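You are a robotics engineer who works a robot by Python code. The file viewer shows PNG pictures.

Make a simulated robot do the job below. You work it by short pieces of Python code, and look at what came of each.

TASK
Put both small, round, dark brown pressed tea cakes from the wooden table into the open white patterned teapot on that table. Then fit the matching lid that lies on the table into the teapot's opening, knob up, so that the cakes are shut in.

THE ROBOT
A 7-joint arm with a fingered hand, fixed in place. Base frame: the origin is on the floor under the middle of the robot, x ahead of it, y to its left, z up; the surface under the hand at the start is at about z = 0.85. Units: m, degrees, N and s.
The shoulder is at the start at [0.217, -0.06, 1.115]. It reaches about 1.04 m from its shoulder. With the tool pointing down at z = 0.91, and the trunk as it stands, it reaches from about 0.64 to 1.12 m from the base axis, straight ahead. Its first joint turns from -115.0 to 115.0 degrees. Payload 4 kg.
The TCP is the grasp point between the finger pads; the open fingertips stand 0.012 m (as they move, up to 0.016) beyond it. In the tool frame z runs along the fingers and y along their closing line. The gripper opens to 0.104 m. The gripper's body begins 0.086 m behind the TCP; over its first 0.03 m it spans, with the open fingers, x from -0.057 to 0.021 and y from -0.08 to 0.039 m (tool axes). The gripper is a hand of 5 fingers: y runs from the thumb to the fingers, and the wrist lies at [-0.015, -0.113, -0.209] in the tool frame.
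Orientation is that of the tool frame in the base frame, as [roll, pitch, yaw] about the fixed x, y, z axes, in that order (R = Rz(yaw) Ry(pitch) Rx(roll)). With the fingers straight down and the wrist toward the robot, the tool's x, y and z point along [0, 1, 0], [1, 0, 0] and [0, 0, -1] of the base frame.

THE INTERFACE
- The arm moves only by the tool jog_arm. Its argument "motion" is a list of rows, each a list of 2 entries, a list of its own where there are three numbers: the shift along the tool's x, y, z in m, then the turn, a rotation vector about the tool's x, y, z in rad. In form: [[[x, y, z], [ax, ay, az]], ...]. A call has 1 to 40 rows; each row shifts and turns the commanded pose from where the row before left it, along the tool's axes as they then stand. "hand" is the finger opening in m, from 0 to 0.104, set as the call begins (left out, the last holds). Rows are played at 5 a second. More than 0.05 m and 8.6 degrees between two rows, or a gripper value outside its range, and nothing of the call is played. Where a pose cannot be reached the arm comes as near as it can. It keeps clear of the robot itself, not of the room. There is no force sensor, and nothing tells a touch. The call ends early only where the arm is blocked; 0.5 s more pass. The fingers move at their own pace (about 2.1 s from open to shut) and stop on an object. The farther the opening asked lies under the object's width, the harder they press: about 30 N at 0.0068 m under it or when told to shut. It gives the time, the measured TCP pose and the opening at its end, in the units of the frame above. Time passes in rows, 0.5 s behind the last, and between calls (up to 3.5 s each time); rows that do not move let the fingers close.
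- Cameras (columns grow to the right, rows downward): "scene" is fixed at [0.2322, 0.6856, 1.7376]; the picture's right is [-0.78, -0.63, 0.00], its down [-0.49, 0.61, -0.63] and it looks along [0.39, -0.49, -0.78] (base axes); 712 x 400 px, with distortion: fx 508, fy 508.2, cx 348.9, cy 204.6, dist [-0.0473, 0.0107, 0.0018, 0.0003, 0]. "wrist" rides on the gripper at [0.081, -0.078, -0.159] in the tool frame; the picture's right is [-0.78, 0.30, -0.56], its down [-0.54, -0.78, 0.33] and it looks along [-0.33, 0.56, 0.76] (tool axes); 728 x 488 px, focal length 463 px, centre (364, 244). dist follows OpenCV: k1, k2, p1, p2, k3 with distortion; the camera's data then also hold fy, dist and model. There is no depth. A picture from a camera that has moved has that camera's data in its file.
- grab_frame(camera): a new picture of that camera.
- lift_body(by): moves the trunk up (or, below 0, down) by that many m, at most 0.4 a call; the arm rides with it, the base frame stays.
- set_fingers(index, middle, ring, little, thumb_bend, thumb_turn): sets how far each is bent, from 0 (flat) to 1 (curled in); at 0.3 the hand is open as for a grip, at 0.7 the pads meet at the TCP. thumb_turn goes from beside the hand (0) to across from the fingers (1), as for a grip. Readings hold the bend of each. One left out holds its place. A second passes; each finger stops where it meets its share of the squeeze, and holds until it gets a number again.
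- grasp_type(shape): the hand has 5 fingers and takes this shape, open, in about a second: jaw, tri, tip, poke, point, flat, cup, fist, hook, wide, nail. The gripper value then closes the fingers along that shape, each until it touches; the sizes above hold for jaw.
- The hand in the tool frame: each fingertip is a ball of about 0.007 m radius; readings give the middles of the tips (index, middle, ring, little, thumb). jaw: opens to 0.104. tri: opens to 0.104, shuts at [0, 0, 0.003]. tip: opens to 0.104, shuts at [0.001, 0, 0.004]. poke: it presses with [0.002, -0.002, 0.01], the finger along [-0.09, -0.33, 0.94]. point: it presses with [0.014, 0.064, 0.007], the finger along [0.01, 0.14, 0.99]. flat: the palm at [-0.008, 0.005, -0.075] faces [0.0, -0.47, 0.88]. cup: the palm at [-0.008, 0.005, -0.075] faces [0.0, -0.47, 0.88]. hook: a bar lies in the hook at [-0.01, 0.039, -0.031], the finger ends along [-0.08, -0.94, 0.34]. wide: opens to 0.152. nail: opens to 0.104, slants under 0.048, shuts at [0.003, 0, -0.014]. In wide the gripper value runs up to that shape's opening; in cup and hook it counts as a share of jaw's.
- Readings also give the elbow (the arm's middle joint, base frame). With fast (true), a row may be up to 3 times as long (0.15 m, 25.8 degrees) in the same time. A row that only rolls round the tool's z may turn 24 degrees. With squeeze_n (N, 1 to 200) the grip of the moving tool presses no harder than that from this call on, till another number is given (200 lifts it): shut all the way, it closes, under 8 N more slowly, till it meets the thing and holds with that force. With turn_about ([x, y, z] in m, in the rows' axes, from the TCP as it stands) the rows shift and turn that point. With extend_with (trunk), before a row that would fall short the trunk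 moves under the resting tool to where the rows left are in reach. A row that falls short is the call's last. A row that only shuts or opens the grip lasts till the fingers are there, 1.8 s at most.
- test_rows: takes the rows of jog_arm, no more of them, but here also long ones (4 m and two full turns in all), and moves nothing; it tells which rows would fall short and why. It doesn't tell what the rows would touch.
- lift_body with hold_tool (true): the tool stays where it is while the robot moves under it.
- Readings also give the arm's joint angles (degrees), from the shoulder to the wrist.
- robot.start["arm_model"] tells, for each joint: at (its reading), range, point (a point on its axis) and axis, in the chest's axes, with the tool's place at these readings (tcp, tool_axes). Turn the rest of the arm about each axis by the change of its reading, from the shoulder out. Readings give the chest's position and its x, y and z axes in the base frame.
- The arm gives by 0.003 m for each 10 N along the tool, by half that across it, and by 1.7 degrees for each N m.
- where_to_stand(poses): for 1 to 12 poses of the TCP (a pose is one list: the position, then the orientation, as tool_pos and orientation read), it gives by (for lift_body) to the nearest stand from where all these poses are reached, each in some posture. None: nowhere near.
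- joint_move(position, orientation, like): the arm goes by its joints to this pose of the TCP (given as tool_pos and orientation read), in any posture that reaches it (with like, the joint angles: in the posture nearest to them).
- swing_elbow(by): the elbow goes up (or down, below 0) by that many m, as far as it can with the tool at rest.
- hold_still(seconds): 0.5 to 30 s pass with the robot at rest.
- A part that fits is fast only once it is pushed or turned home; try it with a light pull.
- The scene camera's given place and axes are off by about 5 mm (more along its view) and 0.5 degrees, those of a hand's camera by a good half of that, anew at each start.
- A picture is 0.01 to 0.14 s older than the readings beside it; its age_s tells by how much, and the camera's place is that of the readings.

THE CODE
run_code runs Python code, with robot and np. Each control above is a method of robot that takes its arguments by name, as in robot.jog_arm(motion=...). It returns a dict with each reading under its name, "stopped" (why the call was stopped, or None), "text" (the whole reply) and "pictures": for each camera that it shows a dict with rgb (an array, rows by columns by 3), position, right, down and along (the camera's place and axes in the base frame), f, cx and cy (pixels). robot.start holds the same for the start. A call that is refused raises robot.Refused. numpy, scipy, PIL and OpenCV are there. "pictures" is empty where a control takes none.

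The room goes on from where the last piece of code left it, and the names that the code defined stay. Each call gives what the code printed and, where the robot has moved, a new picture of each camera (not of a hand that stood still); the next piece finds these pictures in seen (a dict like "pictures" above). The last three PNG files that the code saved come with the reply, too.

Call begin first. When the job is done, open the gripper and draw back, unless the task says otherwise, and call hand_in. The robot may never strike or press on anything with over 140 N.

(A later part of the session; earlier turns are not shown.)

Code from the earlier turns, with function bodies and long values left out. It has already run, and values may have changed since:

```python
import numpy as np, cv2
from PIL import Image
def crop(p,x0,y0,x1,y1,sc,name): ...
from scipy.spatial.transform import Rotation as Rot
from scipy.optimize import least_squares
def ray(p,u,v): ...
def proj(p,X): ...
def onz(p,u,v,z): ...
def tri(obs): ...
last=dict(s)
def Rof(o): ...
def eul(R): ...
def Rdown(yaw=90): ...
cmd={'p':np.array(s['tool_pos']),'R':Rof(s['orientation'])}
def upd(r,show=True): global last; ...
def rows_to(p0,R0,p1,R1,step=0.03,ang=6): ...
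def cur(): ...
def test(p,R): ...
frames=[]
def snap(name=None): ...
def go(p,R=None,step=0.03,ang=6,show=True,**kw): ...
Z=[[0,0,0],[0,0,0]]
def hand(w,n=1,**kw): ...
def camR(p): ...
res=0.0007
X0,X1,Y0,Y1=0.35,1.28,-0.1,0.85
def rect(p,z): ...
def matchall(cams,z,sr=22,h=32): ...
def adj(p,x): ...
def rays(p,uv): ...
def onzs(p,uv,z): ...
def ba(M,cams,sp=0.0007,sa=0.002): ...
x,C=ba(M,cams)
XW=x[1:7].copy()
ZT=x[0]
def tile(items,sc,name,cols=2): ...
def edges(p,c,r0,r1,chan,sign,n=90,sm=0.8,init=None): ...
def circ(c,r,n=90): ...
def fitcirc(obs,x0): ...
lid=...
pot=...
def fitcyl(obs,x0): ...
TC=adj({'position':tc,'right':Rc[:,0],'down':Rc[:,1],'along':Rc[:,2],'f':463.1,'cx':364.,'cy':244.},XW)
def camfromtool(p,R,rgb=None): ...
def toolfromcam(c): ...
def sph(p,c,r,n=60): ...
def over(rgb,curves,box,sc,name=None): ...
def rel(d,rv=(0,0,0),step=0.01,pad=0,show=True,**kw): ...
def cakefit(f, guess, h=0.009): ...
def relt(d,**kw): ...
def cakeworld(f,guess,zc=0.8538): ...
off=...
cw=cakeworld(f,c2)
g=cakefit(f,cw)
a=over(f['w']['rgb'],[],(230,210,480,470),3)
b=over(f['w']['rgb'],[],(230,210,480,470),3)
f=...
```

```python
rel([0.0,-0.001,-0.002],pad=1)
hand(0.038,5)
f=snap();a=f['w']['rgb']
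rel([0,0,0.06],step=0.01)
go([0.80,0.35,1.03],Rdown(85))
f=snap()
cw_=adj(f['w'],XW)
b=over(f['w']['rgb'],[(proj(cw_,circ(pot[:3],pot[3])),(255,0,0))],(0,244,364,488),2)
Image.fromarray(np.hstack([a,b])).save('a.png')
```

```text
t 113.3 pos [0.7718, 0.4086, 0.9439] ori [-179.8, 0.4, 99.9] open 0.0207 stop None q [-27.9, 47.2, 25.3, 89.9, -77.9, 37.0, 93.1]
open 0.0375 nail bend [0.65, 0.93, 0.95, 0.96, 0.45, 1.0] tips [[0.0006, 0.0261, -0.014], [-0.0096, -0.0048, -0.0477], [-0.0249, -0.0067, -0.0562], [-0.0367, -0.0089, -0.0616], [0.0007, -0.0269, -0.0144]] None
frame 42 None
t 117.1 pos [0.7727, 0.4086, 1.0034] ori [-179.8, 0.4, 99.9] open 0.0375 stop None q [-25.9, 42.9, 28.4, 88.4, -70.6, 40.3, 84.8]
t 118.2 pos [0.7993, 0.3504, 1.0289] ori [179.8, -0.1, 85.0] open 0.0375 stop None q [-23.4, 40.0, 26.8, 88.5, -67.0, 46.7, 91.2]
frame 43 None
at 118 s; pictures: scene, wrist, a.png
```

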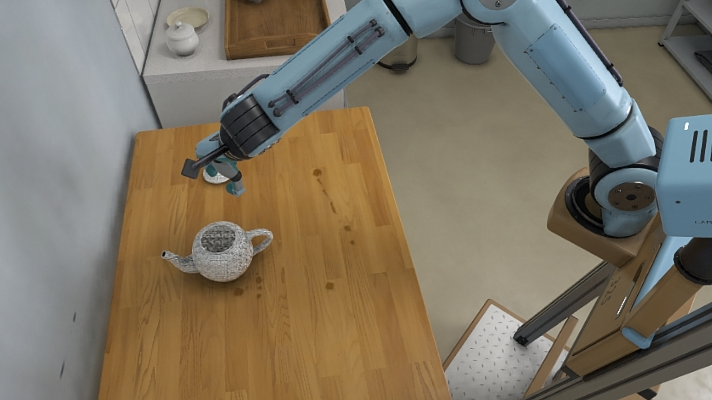

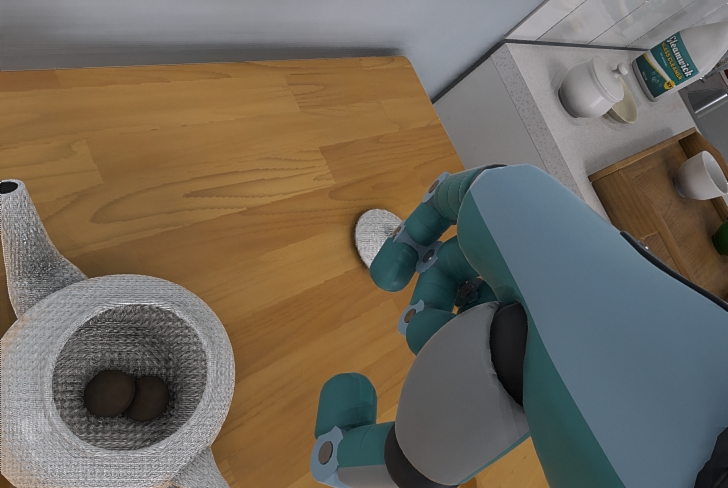

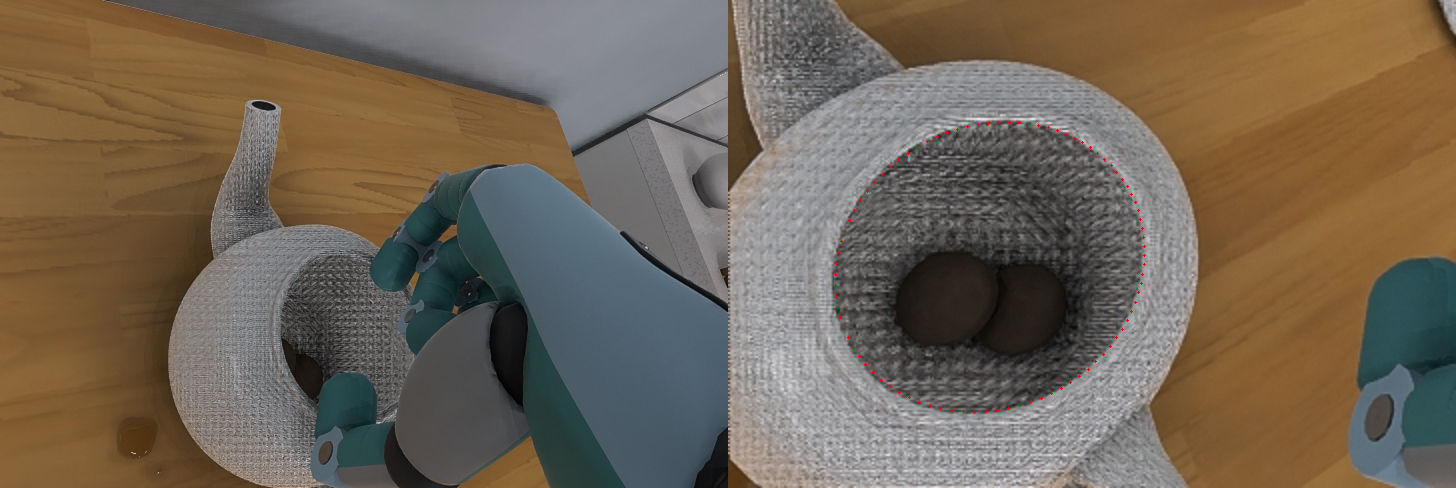

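```python
def Rtilt(yaw,t): return Rdown(yaw)@Rot.from_rotvec([-np.radians(t),0,0]).as_matrix()
for yaw,t,p in [(90,40,[0.88,0.14,0.92]),(90,45,[0.90,0.13,0.93]),(100,40,[0.90,0.14,0.92]),(100,50,[0.91,0.14,0.94])]:
    R=Rtilt(yaw,t);c=camfromtool(np.array(p),R);d=c['position']-lid[:3]
    print(R[:,2],'cam',c['position'],'uv',proj(c,lid[:3]),'dist',np.linalg.norm(d),'el',np.degrees(np.arcsin(d[2]/np.linalg.norm(d))),'wrist',p+R@[-0.015,-0.113,-0.209],'body',p+R@[0,-0.08,-0.086])
    test(p,R)
```

```text
[ 0.6428 -0.     -0.766 ] cam [0.7198 0.221  0.9923] uv [[111.6978 224.7297]] dist 0.2893011804189275 el 27.727086968286674 wrist [0.6591 0.125  1.0075] body [0.7634 0.14   0.9345]
every row is in reach
fingertips at the last pose, as now bent (base frame): [[0.891, 0.142, 0.948], [0.847, 0.131, 0.954], [0.839, 0.115, 0.959], [0.833, 0.104, 0.962], [0.85, 0.141, 0.915]]
[ 0.7071 -0.     -0.7071] cam [0.7341 0.211  0.9881] uv [[ 56.6179 256.9603]] dist 0.27593538568224873 el 28.19348746655806 wrist [0.6723 0.115  0.9979] body [0.7826 0.13   0.9342]
every row is in reach
fingertips at the last pose, as now bent (base frame): [[0.908, 0.132, 0.959], [0.864, 0.122, 0.961], [0.855, 0.105, 0.966], [0.85, 0.094, 0.968], [0.87, 0.132, 0.923]]
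[ 0.633   0.1116 -0.766 ] cam [0.7282 0.192  0.9923] uv [[135.3536 240.6308]] dist 0.28624853759553637 el 28.04872436067748 wrist [0.6851 0.0869 1.0075] body [0.7852 0.1198 0.9345]
every row is in reach
fingertips at the last pose, as now bent (base frame): [[0.911, 0.143, 0.948], [0.869, 0.126, 0.954], [0.864, 0.109, 0.959], [0.86, 0.097, 0.963], [0.87, 0.136, 0.915]]
[ 0.7544  0.133  -0.6428] cam [0.7282 0.1902 0.9834] uv [[ 84.2713 305.2291]] dist 0.28250282466470006 el 26.41773182882889 wrist [0.6834 0.0848 0.9878] body [0.7945 0.1196 0.934 ]
every row is in reach
fingertips at the last pose, as now bent (base frame): [[0.916, 0.143, 0.97], [0.873, 0.125, 0.968], [0.868, 0.108, 0.972], [0.864, 0.096, 0.974], [0.881, 0.137, 0.93]]
at 118 s; pictures: scene, wrist
```

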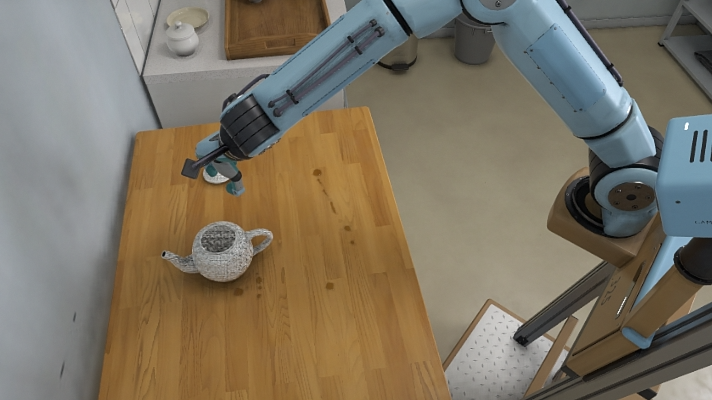

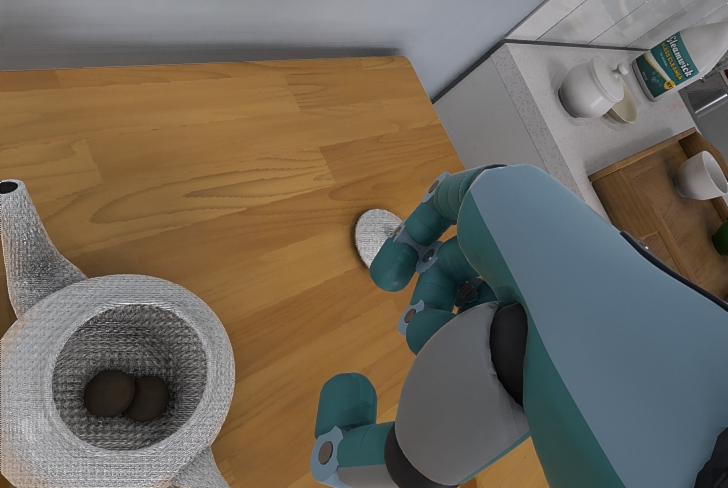

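```python
def Rfrom(u,az):
    u=np.array(u,float);u/=np.linalg.norm(u);a=np.array(TC['along']);h=a-(a@u)*u;h/=np.linalg.norm(h)
    T=np.stack([h,np.cross(u,h),u],1);az=np.radians(az)
    Wm=np.stack([[np.cos(az),np.sin(az),0],[-np.sin(az),np.cos(az),0],[0,0,1]],1)
    return Wm@T.T
for az in (10,20,30):
    R=Rfrom([-0.55,0.45,-0.70],az)
    dirn=np.radians(az+5);cp=np.array([lid[0]-0.26*np.cos(dirn),lid[1]-0.26*np.sin(dirn),0.945])
    p=cp-R@TC['position'];c=camfromtool(p,R)
    print(az,eul(R),'tcp',p,'cam',cp,'uv',proj(c,lid[:3]),'wrist',p+R@[-0.015,-0.113,-0.209])
    test(p+[0,0,0.08],R)
```

```text
10 [147.2648  33.4618 127.992 ] tcp [0.9142 0.18   0.9129] cam [0.7233 0.1811 0.945 ] uv [[249.6925 237.2722]] wrist [0.7189 0.0919 1.0169]
every row is in reach
fingertips at the last pose, as now bent (base frame): [[0.916, 0.201, 1.015], [0.883, 0.173, 1.03], [0.884, 0.161, 1.044], [0.884, 0.152, 1.053], [0.89, 0.161, 0.992]]
20 [147.2648  33.4618 137.992 ] tcp [0.9269 0.1706 0.9129] cam [0.7388 0.1385 0.945 ] uv [[249.6925 237.2722]] wrist [0.75   0.0499 1.0169]
every row is in reach
fingertips at the last pose, as now bent (base frame): [[0.925, 0.192, 1.015], [0.898, 0.158, 1.03], [0.901, 0.146, 1.044], [0.903, 0.138, 1.053], [0.907, 0.148, 0.992]]
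30 [147.2648  33.4618 147.992 ] tcp [0.9412 0.1635 0.9129] cam [0.7615 0.0992 0.945 ] uv [[249.6925 237.2722]] wrist [0.7879 0.0139 1.0169]
every row is in reach
fingertips at the last pose, as now bent (base frame): [[0.936, 0.184, 1.015], [0.915, 0.147, 1.03], [0.92, 0.135, 1.044], [0.923, 0.127, 1.053], [0.925, 0.138, 0.992]]
at 118 s; pictures: scene, wrist
```

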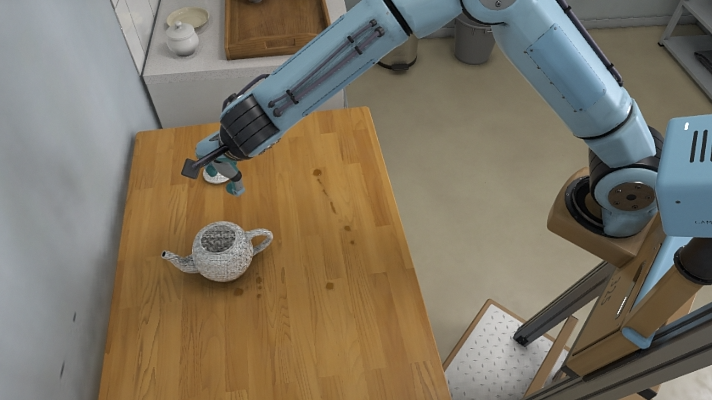

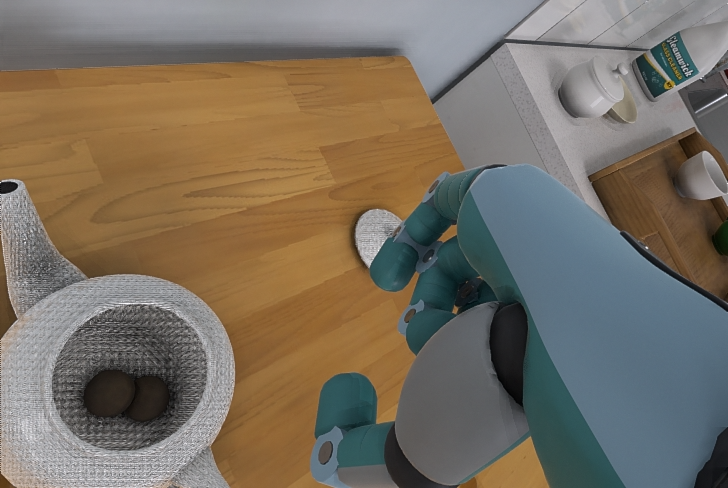

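```python
R=Rfrom([-0.55,0.45,-0.70],20)
go([0.88,0.19,1.04],Rdown(100))
go([0.927,0.17,1.02],R)
go([0.927,0.17,0.915],R,step=0.015)
f=snap('lid side');cs_=adj(f['w'],XW)
def upright(c,X,half,sc=900,curves=()):
    # virtual level camera aimed at X
    d=np.array(X)-c['position'];L=np.linalg.norm(d);d/=L;r=np.cross(d,[0,0,1]);r/=np.linalg.norm(r);dn=np.cross(d,r)
    t=np.linspace(-half,half,sc);a,b=np.meshgrid(t,t)
    uv=proj(c,np.array(X)+a.ravel()[:,None]*r+b.ravel()[:,None]*dn).astype(np.float32)
    im=cv2.remap(c['rgb'],uv[:,0].reshape(sc,sc),uv[:,1].reshape(sc,sc),cv2.INTER_CUBIC)
    for P,col in curves:
        Q=np.atleast_2d(P)-c['position'];k=L/(Q@d)
        for u,v in zip((Q@r)*k,(Q@dn)*k): cv2.circle(im,(int((u+half)/2/half*sc),int((v+half)/2/half*sc)),1,col,-1)
    print('elev',np.degrees(np.arcsin(-d[2])),'mm/px',2000*half/sc)
    return im
im=upright(cs_,[lid[0],lid[1],0.868],0.045,900,[(circ(lid[:3],lid[3]),(255,0,0)),(np.array([[lid[0],lid[1],z] for z in np.arange(0.85,0.901,0.005)]),(0,0,255))])
Image.fromarray(im).save('a.png')
```

```text
t 120.0 pos [0.881, 0.1908, 1.0411] ori [-179.9, 0.2, 100.0] open 0.0375 stop None q [1.3, 37.8, 33.2, 92.9, -62.1, 28.9, 59.2]
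t 123.5 pos [0.9255, 0.1694, 1.0194] ori [147.2, 33.1, 138.0] open 0.0375 stop None q [36.1, 73.1, 76.8, 107.2, -163.4, 29.3, 60.4]
t 125.4 pos [0.9286, 0.1706, 0.9144] ori [147.4, 33.6, 138.0] open 0.0375 stop None q [37.4, 98.9, 84.4, 104.8, -164.1, 34.0, 34.3]
frame 44 lid side
elev 16.831073818023576 mm/px 0.1
at 125 s; pictures: scene, wrist, a.png
```

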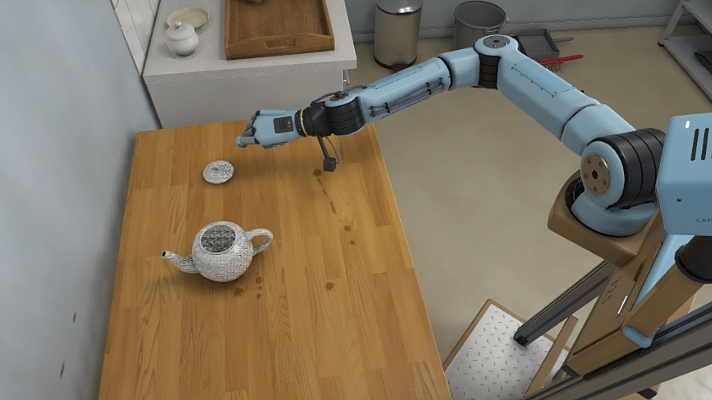

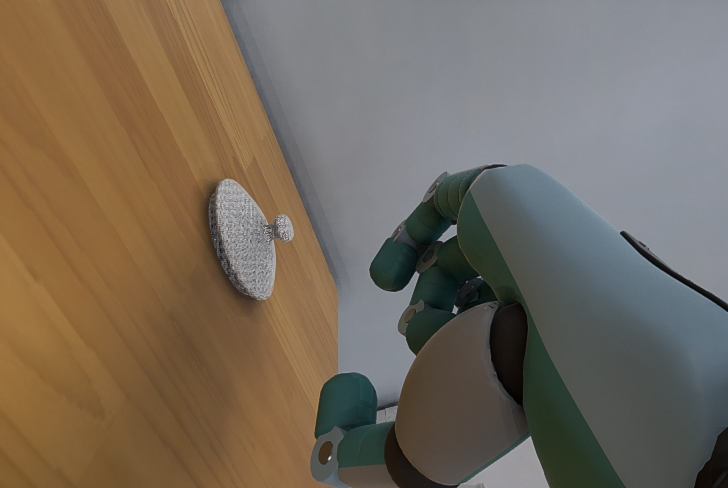

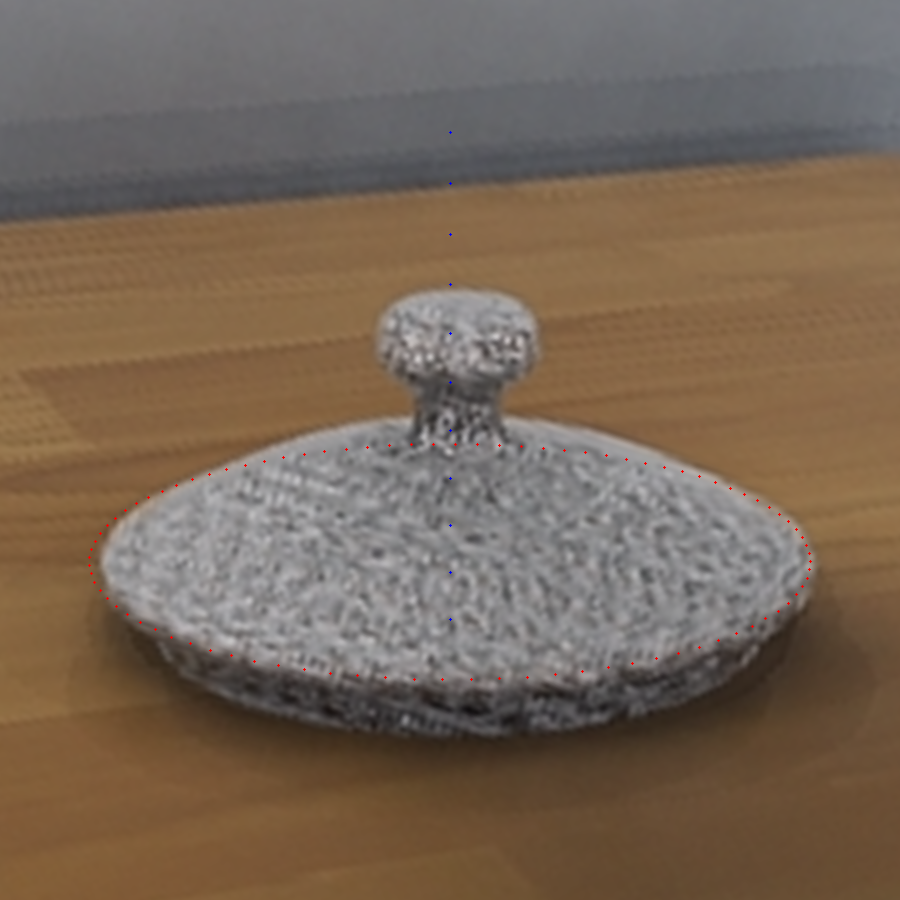

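```python
go([0.927,0.17,1.02],cmd['R'],step=0.02)
go([0.90,0.19,1.02],Rdown(100))
r=upd(robot.grasp_type(shape='tri'),False)
hand(0.036,3)
R=Rdown(100)
go([lid[0],lid[1],0.96],R,step=0.02)
go([lid[0],lid[1],0.91],R,step=0.01)
f=snap('over lid');cw_=adj(f['w'],XW);print(last['fingertips'],toolfromcam(cw_)[0])
over(f['w']['rgb'],[(proj(cw_,circ(lid[:3],lid[3])),(255,0,0)),(proj(cw_,circ([lid[0],lid[1],0.8795],0.0082,30)),(255,0,0))],(180,210,480,470),3,'a.png');
```

```text
t 127.0 pos [0.9272, 0.1698, 1.0191] ori [147.4, 33.6, 138.1] open 0.0375 stop None q [37.7, 89.2, 90.6, 106.9, -149.5, 36.6, 29.9]
t 130.3 pos [0.8982, 0.1885, 1.0208] ori [179.9, -0.2, 100.4] open 0.0375 stop None q [21.8, 84.1, 99.4, 90.5, -115.8, 79.8, 59.6]
open 0.0376 tri bend [0.56, 0.56, 0.95, 0.96, 0.55, 1.0] tips [[0.009, 0.0255, 0.0044], [-0.0089, 0.025, 0.0042], [-0.0249, -0.0067, -0.0562], [-0.036, -0.0069, -0.0613], [-0.0003, -0.0255, 0.003]] None
t 135.4 pos [0.9765, 0.2493, 0.961] ori [-179.9, -0.3, 99.9] open 0.0376 stop None q [9.2, 88.2, 95.2, 68.6, -118.8, 71.7, 52.9]
t 136.9 pos [0.9741, 0.2485, 0.9076] ori [179.9, 0.2, 100.0] open 0.0376 stop None q [9.7, 91.9, 93.0, 70.1, -122.9, 69.3, 55.3]
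frame 45 over lid
[[0.009, 0.0255, 0.0044], [-0.0089, 0.025, 0.0042], [-0.0249, -0.0067, -0.0562], [-0.036, -0.0069, -0.0613], [-0.0003, -0.0255, 0.003]] [0.9734 0.2485 0.9082]
at 137 s; pictures: scene, wrist, a.png
```

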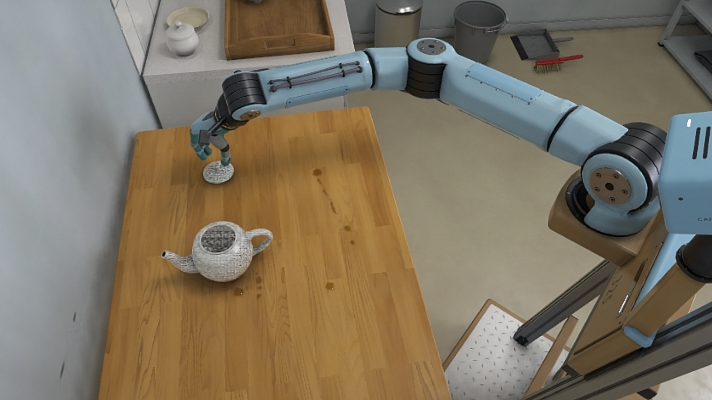

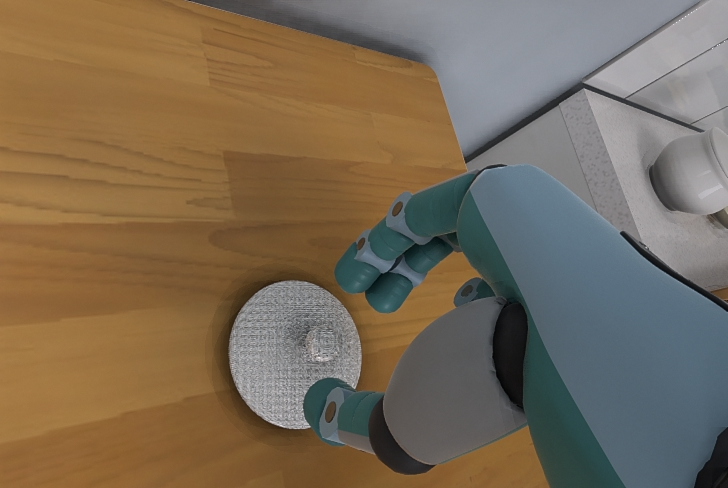

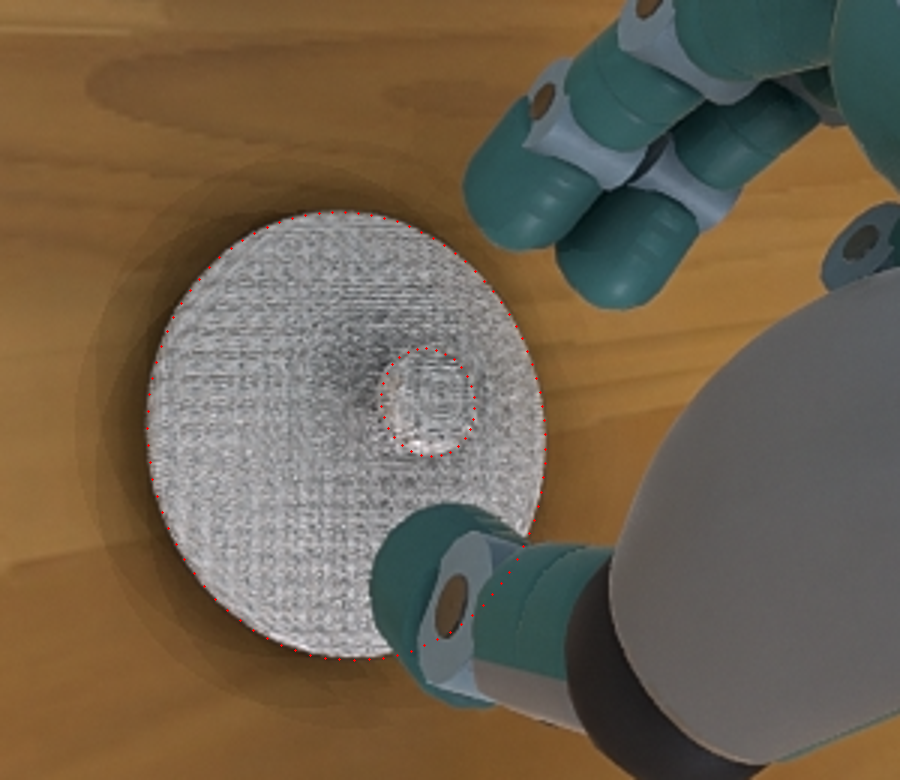

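```python
rel([0,0,0.03])
print(last['elbow'])
r=upd(robot.swing_elbow(by=0.22));print(r['elbow'])
go([lid[0],lid[1],0.90],R,step=0.01)
def lidfit(f,g=None,cam=None,n=None):
    # lid rim centre (level circle of known radius) in the tool frame
    c=dict(TC);c['rgb']=f['w']['rgb']
    if g is None: g=f['R'].T@(lid[:3]-f['p'])
    x=np.array(g,float)
    for w in (8,4):
        e=edges(c,proj(c,x)[0],-w,w,'sat',1,init=proj(c,circ(x,lid[3],180)),n=180)
        ctr=proj(c,x)[0];dd=(e-ctr)/np.linalg.norm(e-ctr,axis=1)[:,None]
        o_=(e+3*dd).round().astype(int);i_=(e-3*dd).round().astype(int);im=c['rgb'].astype(float)
        co=im[o_[:,1],o_[:,0]];ci=im[i_[:,1],i_[:,0]]
        ok=((co[:,0]-co[:,2])/(co[:,0]+co[:,2]+1)>0.15)&(abs(ci[:,0]-ci[:,1])<18)
        e=e[ok]
        o=least_squares(lambda x:np.linalg.norm(onzs(c,e,x[2])[:,:2]-x[:2],axis=1)-lid[3],x,loss='cauchy',f_scale=0.0002,x_scale=0.001);x=o.x
    print('lid in tool',x,'pred',np.array(g),'n',len(e),'med',np.median(abs(o.fun)));return x,e
f=snap();g,e=lidfit(f);print(last['fingertips'])
```

```text
t 138.0 pos [0.9729, 0.2486, 0.9394] ori [179.9, 0.2, 100.0] open 0.0376 stop None q [9.7, 89.6, 94.3, 70.3, -120.9, 71.1, 54.5]
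[0.6411, -0.0904, 1.1207]
t 140.1 pos [0.9731, 0.2485, 0.9393] ori [179.9, 0.2, 100.0] open 0.0376 stop None q [8.2, 79.3, 74.9, 69.4, -107.0, 57.9, 60.5]
[0.6338, -0.0785, 1.2035]
t 141.3 pos [0.9735, 0.2483, 0.8976] ori [179.9, 0.2, 100.0] open 0.0376 stop None q [8.0, 80.9, 72.8, 69.6, -108.6, 55.8, 62.4]
frame 46 None
lid in tool [0.0006 0.0008 0.0398] pred [0.     0.0009 0.0399] n 143 med 5.548373243902116e-05
[[0.009, 0.0255, 0.0044], [-0.0089, 0.025, 0.0042], [-0.0249, -0.0067, -0.0562], [-0.036, -0.0069, -0.0613], [-0.0003, -0.0255, 0.003]]
at 141 s; pictures: scene, wrist
```

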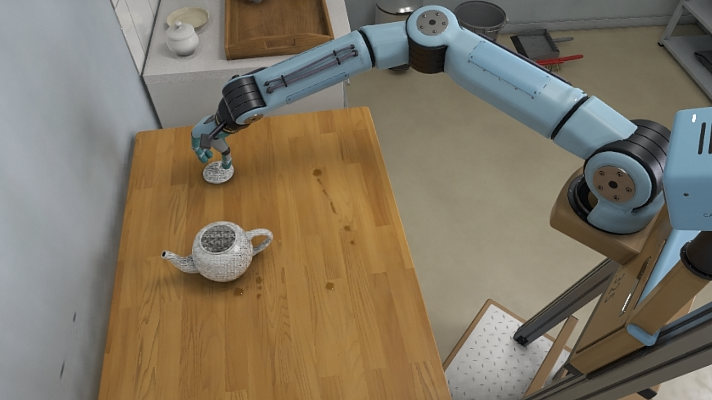

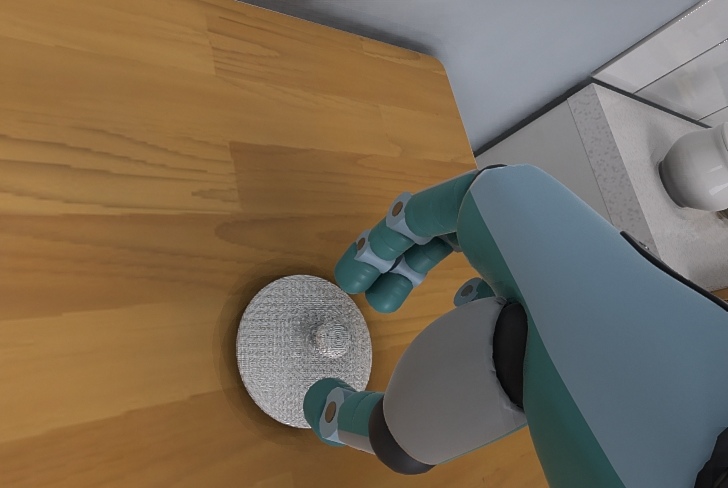

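```python
relt([g[0],g[1],g[2]-0.0235],step=0.004,pad=1)
f=snap();g,e=lidfit(f);a=over(f['w']['rgb'],[],(230,210,480,470),3)
hand(0.0,8,squeeze_n=8)
f=snap();g,e=lidfit(f);b=over(f['w']['rgb'],[],(230,210,480,470),3)
Image.fromarray(np.hstack([a,b])).save('a.png')
```

```text
t 142.7 pos [0.9759, 0.2476, 0.8835] ori [179.9, 0.2, 100.0] open 0.0376 stop None q [7.6, 81.8, 71.7, 69.1, -109.4, 54.7, 63.0]
frame 47 None
lid in tool [ 0.0011 -0.0009  0.0248] pred [ 0.0011 -0.0013  0.0258] n 121 med 4.542098475539963e-05
open 0.0084 tri bend [0.67, 0.69, 1.0, 1.0, 0.65, 1.0] tips [[0.0092, 0.0104, 0.004], [-0.0087, 0.0078, 0.0035], [-0.0248, -0.0049, -0.0656], [-0.0373, -0.0053, -0.0695], [-0.0004, -0.0141, 0.0035]] None
frame 48 None
lid in tool [ 0.0004 -0.0016  0.0249] pred [ 0.0009 -0.0012  0.0256] n 123 med 5.008947065326258e-05
at 146 s; pictures: scene, wrist, a.png
```

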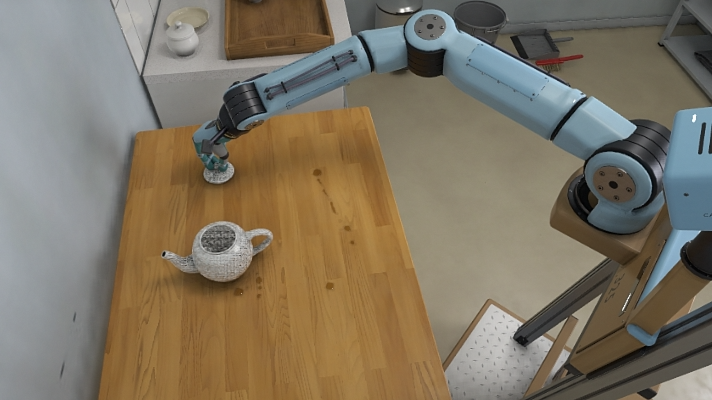

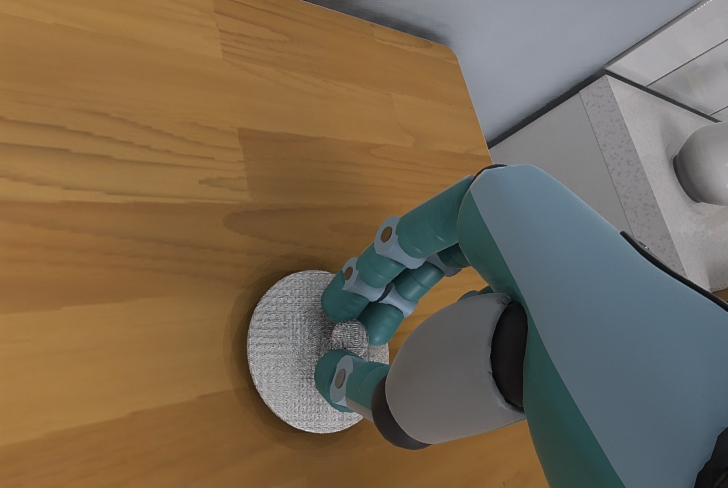

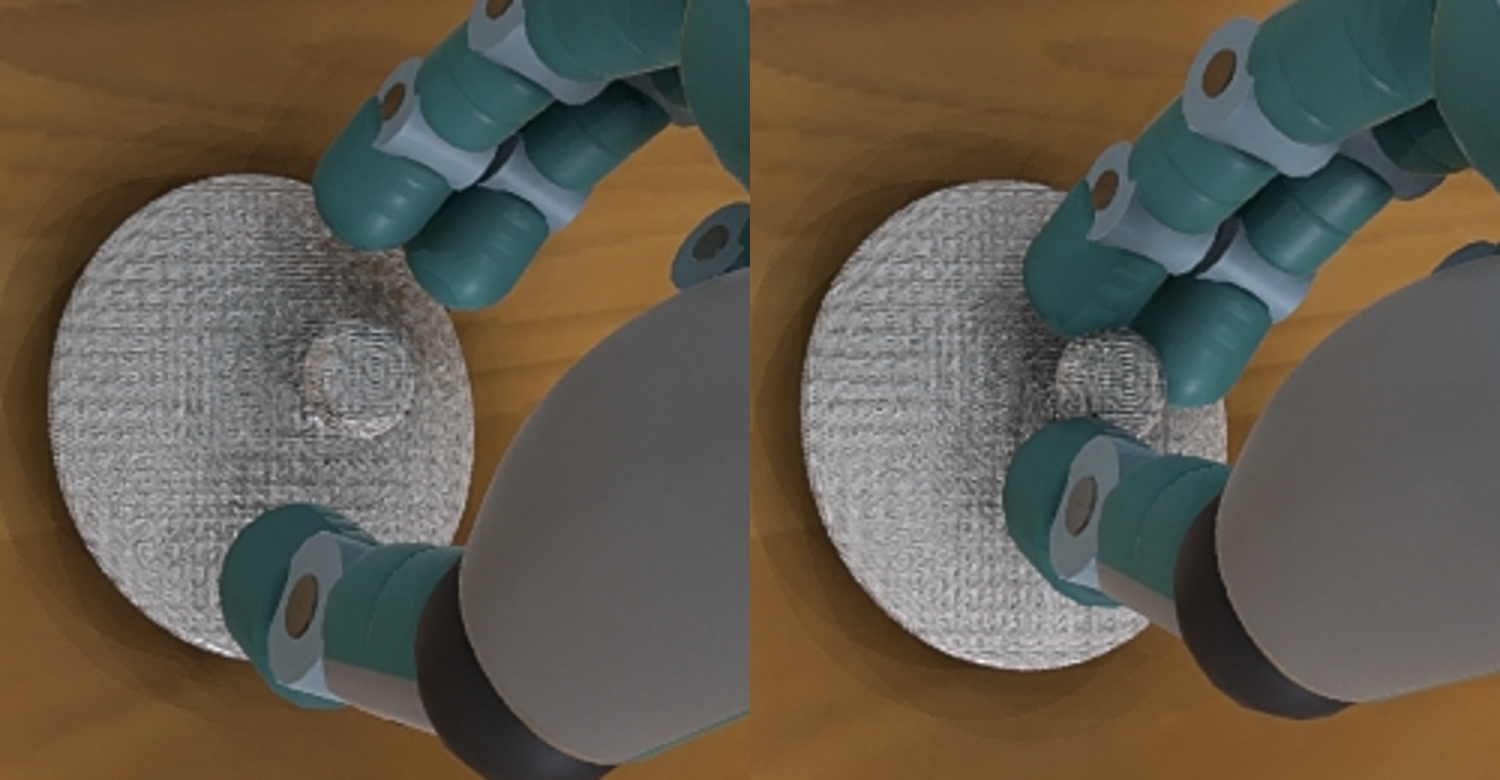

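```python
g0=g.copy()
relt([0,0,-0.012],step=0.003,pad=3)
f=snap();g,e=lidfit(f,g0);print(last['fingertips'])
over(f['w']['rgb'],[(proj(TC,circ(g0,lid[3])),(255,0,0))],(230,210,480,470),3,'a.png');
```

```text
t 147.8 pos [0.9752, 0.2487, 0.8964] ori [179.9, 0.2, 100.0] open 0.0078 stop None q [7.9, 81.3, 73.0, 69.3, -109.0, 55.8, 62.3]
frame 49 None
lid in tool [ 0.0003 -0.0014  0.0252] pred [ 0.0004 -0.0016  0.0249] n 123 med 7.8483940863662e-05
[[0.0092, 0.0104, 0.004], [-0.0087, 0.0078, 0.0035], [-0.0248, -0.0049, -0.0656], [-0.0373, -0.0053, -0.0695], [0.0007, -0.0138, 0.003]]
at 148 s; pictures: scene, wrist, a.png
```

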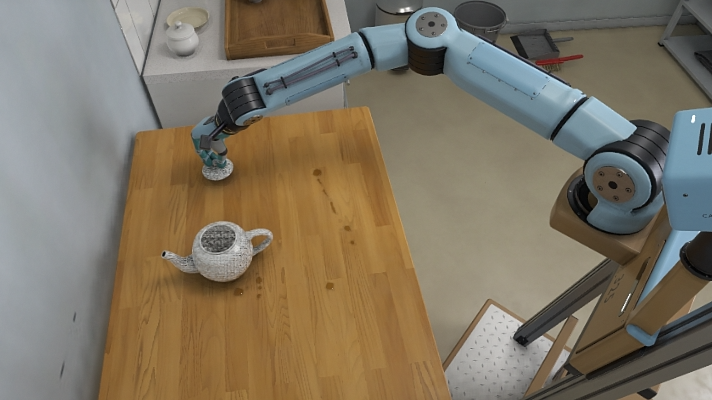

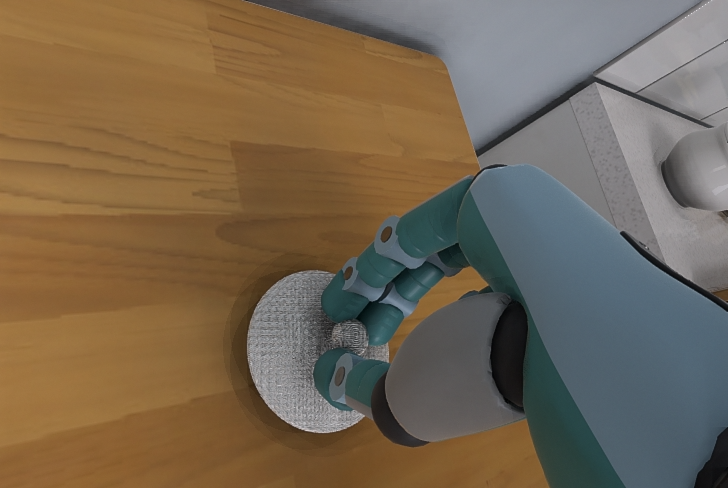

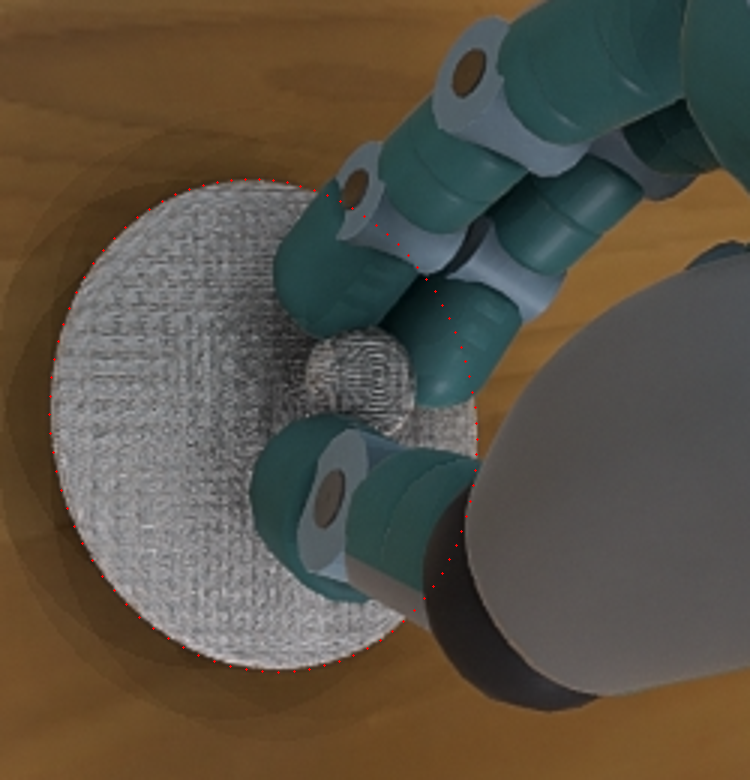

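```python
rel([0,0,0.125],step=0.008,pad=1)
f=snap();g,e=lidfit(f,g0)
if abs(g-g0).max()<0.002:
    go([pot[0]+0.012,pot[1]-0.065,1.015],Rdown(100),step=0.012)
    upd(robot.hold_still(seconds=0.5))
    f=snap('lid by pot');g,e=lidfit(f,g0);cw_=adj(f['w'],XW);print(last['fingertips'],last['elbow'])
    over(f['w']['rgb'],[(proj(TC,circ(g0,lid[3])),(255,0,0)),(proj(cw_,circ(pot[:3],pot[3])),(255,0,0))],(0,150,450,488),2.5,'a.png');
```

```text
t 151.5 pos [0.9757, 0.2485, 1.0187] ori [179.9, 0.2, 100.0] open 0.008 stop None q [8.1, 72.2, 78.6, 66.9, -98.9, 62.8, 54.5]
frame 50 None
lid in tool [ 0.     -0.0012  0.0256] pred [ 0.0004 -0.0016  0.0249] n 121 med 0.00010022446324205181
t 155.7 pos [0.7843, 0.3461, 1.0161] ori [179.9, -0.2, 100.0] open 0.0071 stop None q [5.3, 65.3, 79.6, 95.4, -103.7, 71.7, 85.6]
t 156.2 pos [0.7841, 0.3462, 1.0161] ori [180.0, -0.2, 100.0] open 0.0071 stop None q [5.3, 65.3, 79.6, 95.4, -103.7, 71.7, 85.6]
frame 51 lid by pot
lid in tool [-0.0009 -0.0014  0.0264] pred [ 0.0004 -0.0016  0.0249] n 103 med 0.00010814542329264099
[[0.0092, 0.0104, 0.004], [-0.0087, 0.0078, 0.0035], [-0.0248, -0.0049, -0.0656], [-0.0373, -0.0053, -0.0695], [0.0005, -0.0142, 0.0035]] [0.6058, -0.0566, 1.2865]
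at 156 s; pictures: scene, wrist, a.png
```

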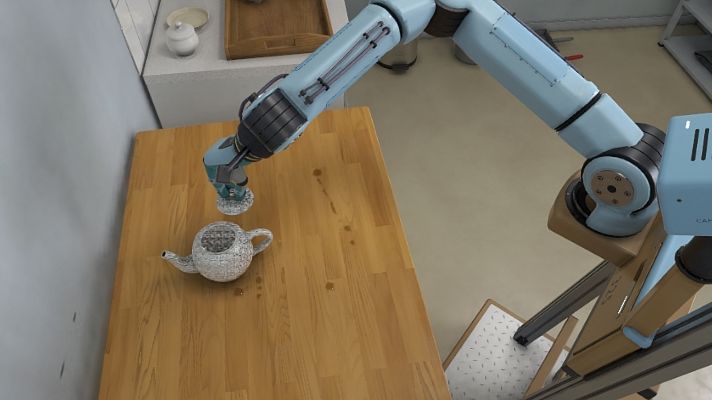

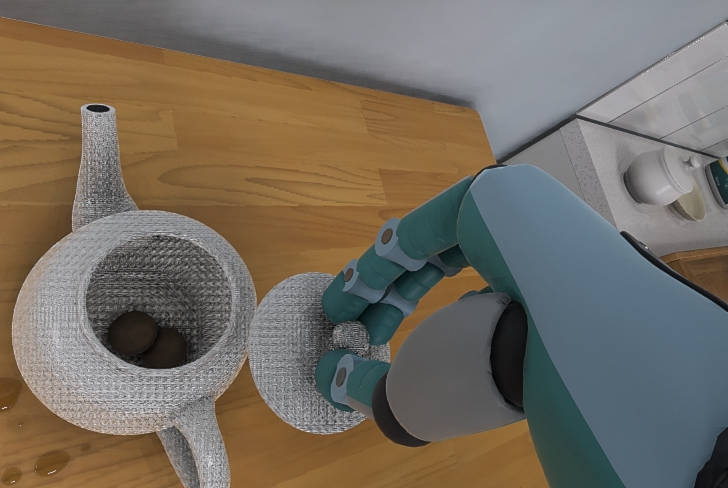

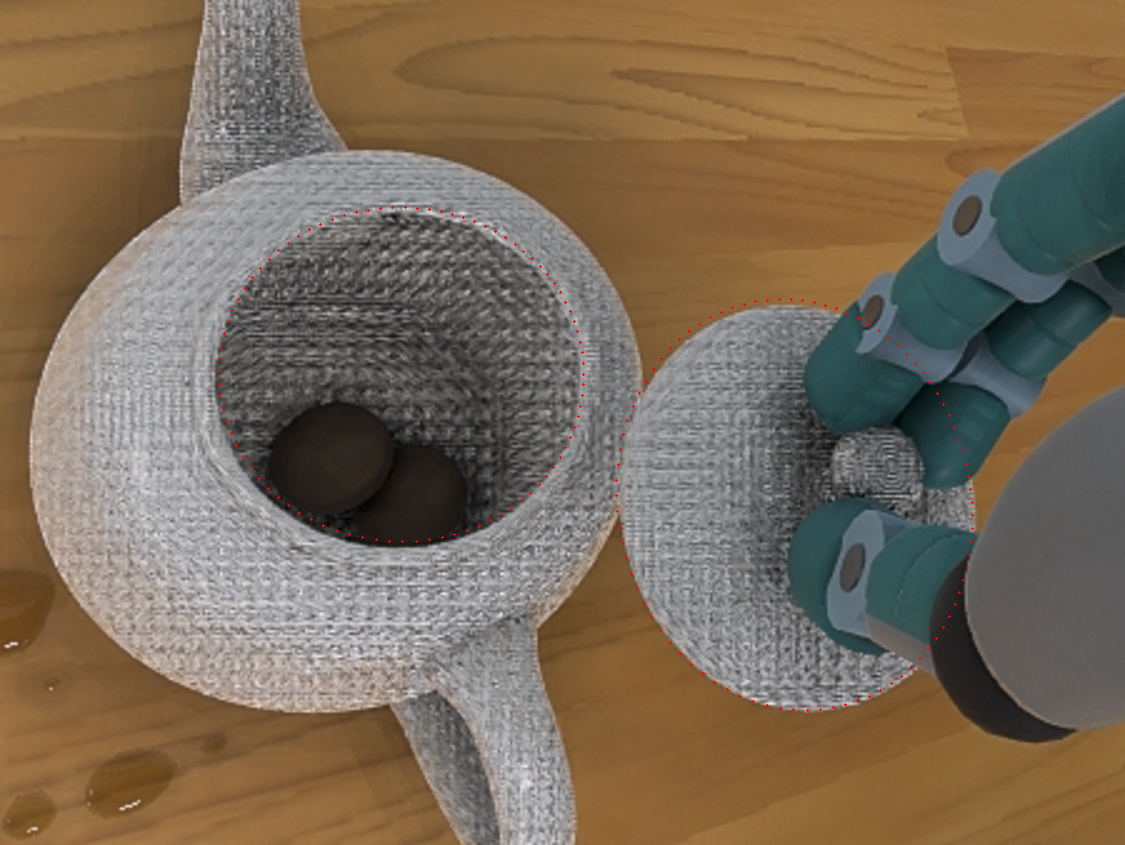

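```python
REF={k:rect(C[k],ZT) for k in (0,1,5,6,7,8,9,10,11,12)}
def locate(f,sr=12,h=28):
    c0=adj(f['w'],XW);A,MA=rect(c0,ZT);EA=cv2.erode(MA,np.ones((2*h+1,2*h+1),np.uint8));uv=[];P=[]
    for k,(B,MB) in REF.items():
        mm=EA&cv2.erode(MB,np.ones((2*h+13,2*h+13),np.uint8));m=h+sr+1;mm[:m]=0;mm[-m:]=0;mm[:,:m]=0;mm[:,-m:]=0
        if mm.sum()<100: continue
        pts=cv2.goodFeaturesToTrack(A,60,0.01,22,mask=mm,blockSize=31)
        if pts is None: continue
        for x,y in pts[:,0].astype(int):
            c=cv2.matchTemplate(B[y-h-sr:y+h+sr+1,x-h-sr:x+h+sr+1],A[y-h:y+h+1,x-h:x+h+1],cv2.TM_CCOEFF_NORMED)
            j,i=np.unravel_index(c.argmax(),c.shape)
            if c[j,i]<0.7 or min(i,j)<1 or max(i,j)>2*sr-1: continue
            Hm=-np.array([[c[j,i+1]-2*c[j,i]+c[j,i-1],(c[j+1,i+1]+c[j-1,i-1]-c[j+1,i-1]-c[j-1,i+1])/4],[0,c[j+1,i]-2*c[j,i]+c[j-1,i]]]);Hm[1,0]=Hm[0,1]
            if np.linalg.eigvalsh(Hm)[0]<0.002: continue
            d=np.linalg.solve(Hm,[(c[j,i+1]-c[j,i-1])/2,(c[j+1,i]-c[j-1,i])/2])
            uv.append(proj(c0,[X0+x*res,Y0+y*res,ZT])[0]);P.append([X0+(x+i-sr+d[0])*res,Y0+(y+j-sr+d[1])*res])
    uv=np.array(uv);P=np.array(P)
    def F(x):
        r=((onzs(adj(c0,x),uv,ZT)[:,:2]-P)/0.0004).ravel();r=np.sign(r)*np.sqrt(2*np.log1p(r*r/2))
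        return np.r_[r,x[:3]/0.0008,x[3:]/0.002]
    o=least_squares(F,np.zeros(6),x_scale=0.001);c=adj(c0,o.x);p,R=toolfromcam(c)
    print('locate n',len(uv),'med',round(np.median(abs(o.fun))*0.4,3),'corr',o.x,'tool',p,eul(R),'reading',f['p']);return c,p,R
def potfit(c,x0):
    x=np.array(x0[:3])
    for w in (6,3):
        e=edges(c,proj(c,x)[0],-w,w,'g',1,sm=1.2,init=proj(c,circ(x,pot[3],180)),n=180)
        o=least_squares(lambda y:np.linalg.norm(onzs(c,e,pot[2])[:,:2]-y[:2],axis=1)-y[2],[x[0],x[1],pot[3]],loss='cauchy',f_scale=0.0003,x_scale=0.001);x[:2]=o.x[:2]
    print('pot',o.x,np.median(abs(o.fun)));return o.x
for k in (33,43,51):
    c,p,R_=locate(frames[k]);potfit(c,pot)
K0=g0-np.array([0,0,0.0218])
def lidpose(e,K=K0):
    c=TC
    def mk(x):
        n=Rot.from_rotvec([x[3],x[4],0]).apply([0,0,1]);return K+x[:3]+0.0218*n,n
    def F(x):
        ce,n=mk(x);d=rays(c,e);t=((ce-c['position'])@n)/(d@n);r=(np.linalg.norm(c['position']+d*t[:,None]-ce,axis=1)-lid[3])/0.0001
        return np.r_[np.sign(r)*np.sqrt(2*np.log1p(r*r/2)),x[:3]/0.0005]
    o=least_squares(F,np.zeros(5),x_scale=0.001);ce,n=mk(o.x)
    print('lid pose',ce,'knob shift',o.x[:3],'tilt deg',np.degrees(o.x[3:]),'med',np.median(abs(o.fun))*0.1);return ce,n
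for k in (48,49,50,51):
    _,e=lidfit(frames[k],g0);ce,n=lidpose(e)
```

```text
locate n 274 med 0.045 corr [-0.0002 -0.0006  0.0004  0.0003 -0.0005  0.0008] tool [0.7994 0.3503 1.0311] [-179.9902    0.0945   84.8988] reading [0.7996 0.351  1.032 ]
pot [0.7706 0.4114 0.0326] 0.00014452657809985517
locate n 275 med 0.095 corr [ 0.0005  0.      0.0009 -0.0007 -0.001   0.0003] tool [0.7998 0.35   1.0293] [179.805   -0.1353  85.0455] reading [0.7993 0.3504 1.0289]
pot [0.7708 0.4114 0.0326] 0.0001287659341892497
locate n 167 med 0.079 corr [ 0.001  -0.001   0.      0.0007 -0.0007  0.0007] tool [0.7842 0.3461 1.0168] [-179.9108   -0.2479  100.0029] reading [0.7841 0.3462 1.0161]
pot [0.7708 0.4115 0.0325] 9.570520295457477e-05
lid in tool [ 0.0004 -0.0016  0.0249] pred [ 0.0004 -0.0016  0.0249] n 123 med 4.981773380823701e-05
lid pose [ 0.0003 -0.0015  0.0251] knob shift [ 0.     -0.      0.0003] tilt deg [-0.306  -0.3256] med 0.039646864417757145
lid in tool [ 0.0003 -0.0014  0.0252] pred [ 0.0004 -0.0016  0.0249] n 123 med 7.8483940863662e-05
lid pose [ 0.0002 -0.0013  0.0254] knob shift [0.0001 0.0003 0.0005] tilt deg [ 0.0349 -0.6975] med 0.04176071092757656
lid in tool [ 0.     -0.0012  0.0256] pred [ 0.0004 -0.0016  0.0249] n 121 med 0.00010022446324205181
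lid pose [ 0.     -0.0012  0.0256] knob shift [-0.0001  0.0007  0.0008] tilt deg [ 0.7241 -0.7011] med 0.029801226016243177
lid in tool [-0.0009 -0.0014  0.0264] pred [ 0.0004 -0.0016  0.0249] n 103 med 0.00010814542329264099
lid pose [-0.0008 -0.0014  0.026 ] knob shift [-0.0005  0.0004  0.0011] tilt deg [ 0.5616 -1.6887] med 0.03518584221538399
at 156 s; pictures: none, as the robot has not moved
```

```python
P=np.array([0.7708,0.4114,0.946])
def level(n,yaw=100):
    ax=np.cross(n,[0,0,1]);return Rdown(yaw)@Rot.from_rotvec(ax).as_matrix()
Rl=level(n)
def goest(p0,R0,p1,R1,step,pad=0):
    rows=rows_to(p0,R0,p1,R1,step,4)+[Z]*pad;cmd['p']=np.array(p1);cmd['R']=R1
    r=upd(robot.jog_arm(motion=rows))
    if r['stopped']: print(r['text'])
    return r
p1=P+[0,0,0.04]-Rl@ce;p2=P+[0,0,0.019]-Rl@ce
rows=rows_to(p,R_,p1,Rl,0.012,4)+rows_to(p1,Rl,p2,Rl,0.007)+[Z]
cmd['R']=Rl;cmd['p']=p2
upd(robot.jog_arm(motion=rows))
f=snap('lid over pot');c,p,R_=locate(f);print(last['fingertips'])
print('lid world (old grip)',p+R_@ce)
def lidcirc(ce,n,r=None,dz=0,N=90):
    r=lid[3] if r is None else r
    a=np.cross(n,[0,1,0]);a/=np.linalg.norm(a);b=np.cross(n,a);t=np.linspace(0,2*np.pi,N,endpoint=False)
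    return ce+dz*n+r*(np.outer(np.cos(t),a)+np.outer(np.sin(t),b))
over(f['w']['rgb'],[(proj(TC,lidcirc(ce,n)),(255,0,0)),(proj(c,circ(P,pot[3])),(0,0,255))],(200,230,440,470),4,'a.png');
```

```text
t 159.0 pos [0.7696, 0.4144, 0.9906] ori [179.6, -1.7, 100.0] open 0.0071 stop None q [-3.4, 68.6, 76.7, 89.7, -106.5, 71.8, 89.3]
frame 52 lid over pot
locate n 112 med 0.071 corr [ 0.0002 -0.      0.0007 -0.0007 -0.0012  0.0005] tool [0.7708 0.4132 0.9914] [179.6252  -1.7082 100.0236] reading [0.7696 0.4144 0.9906]
[[0.0092, 0.0104, 0.004], [-0.0087, 0.0078, 0.0035], [-0.0248, -0.0049, -0.0656], [-0.0373, -0.0053, -0.0695], [0.0005, -0.0142, 0.0035]]
lid world (old grip) [0.7696 0.413  0.9653]
at 159 s; pictures: scene, wrist, a.png
```

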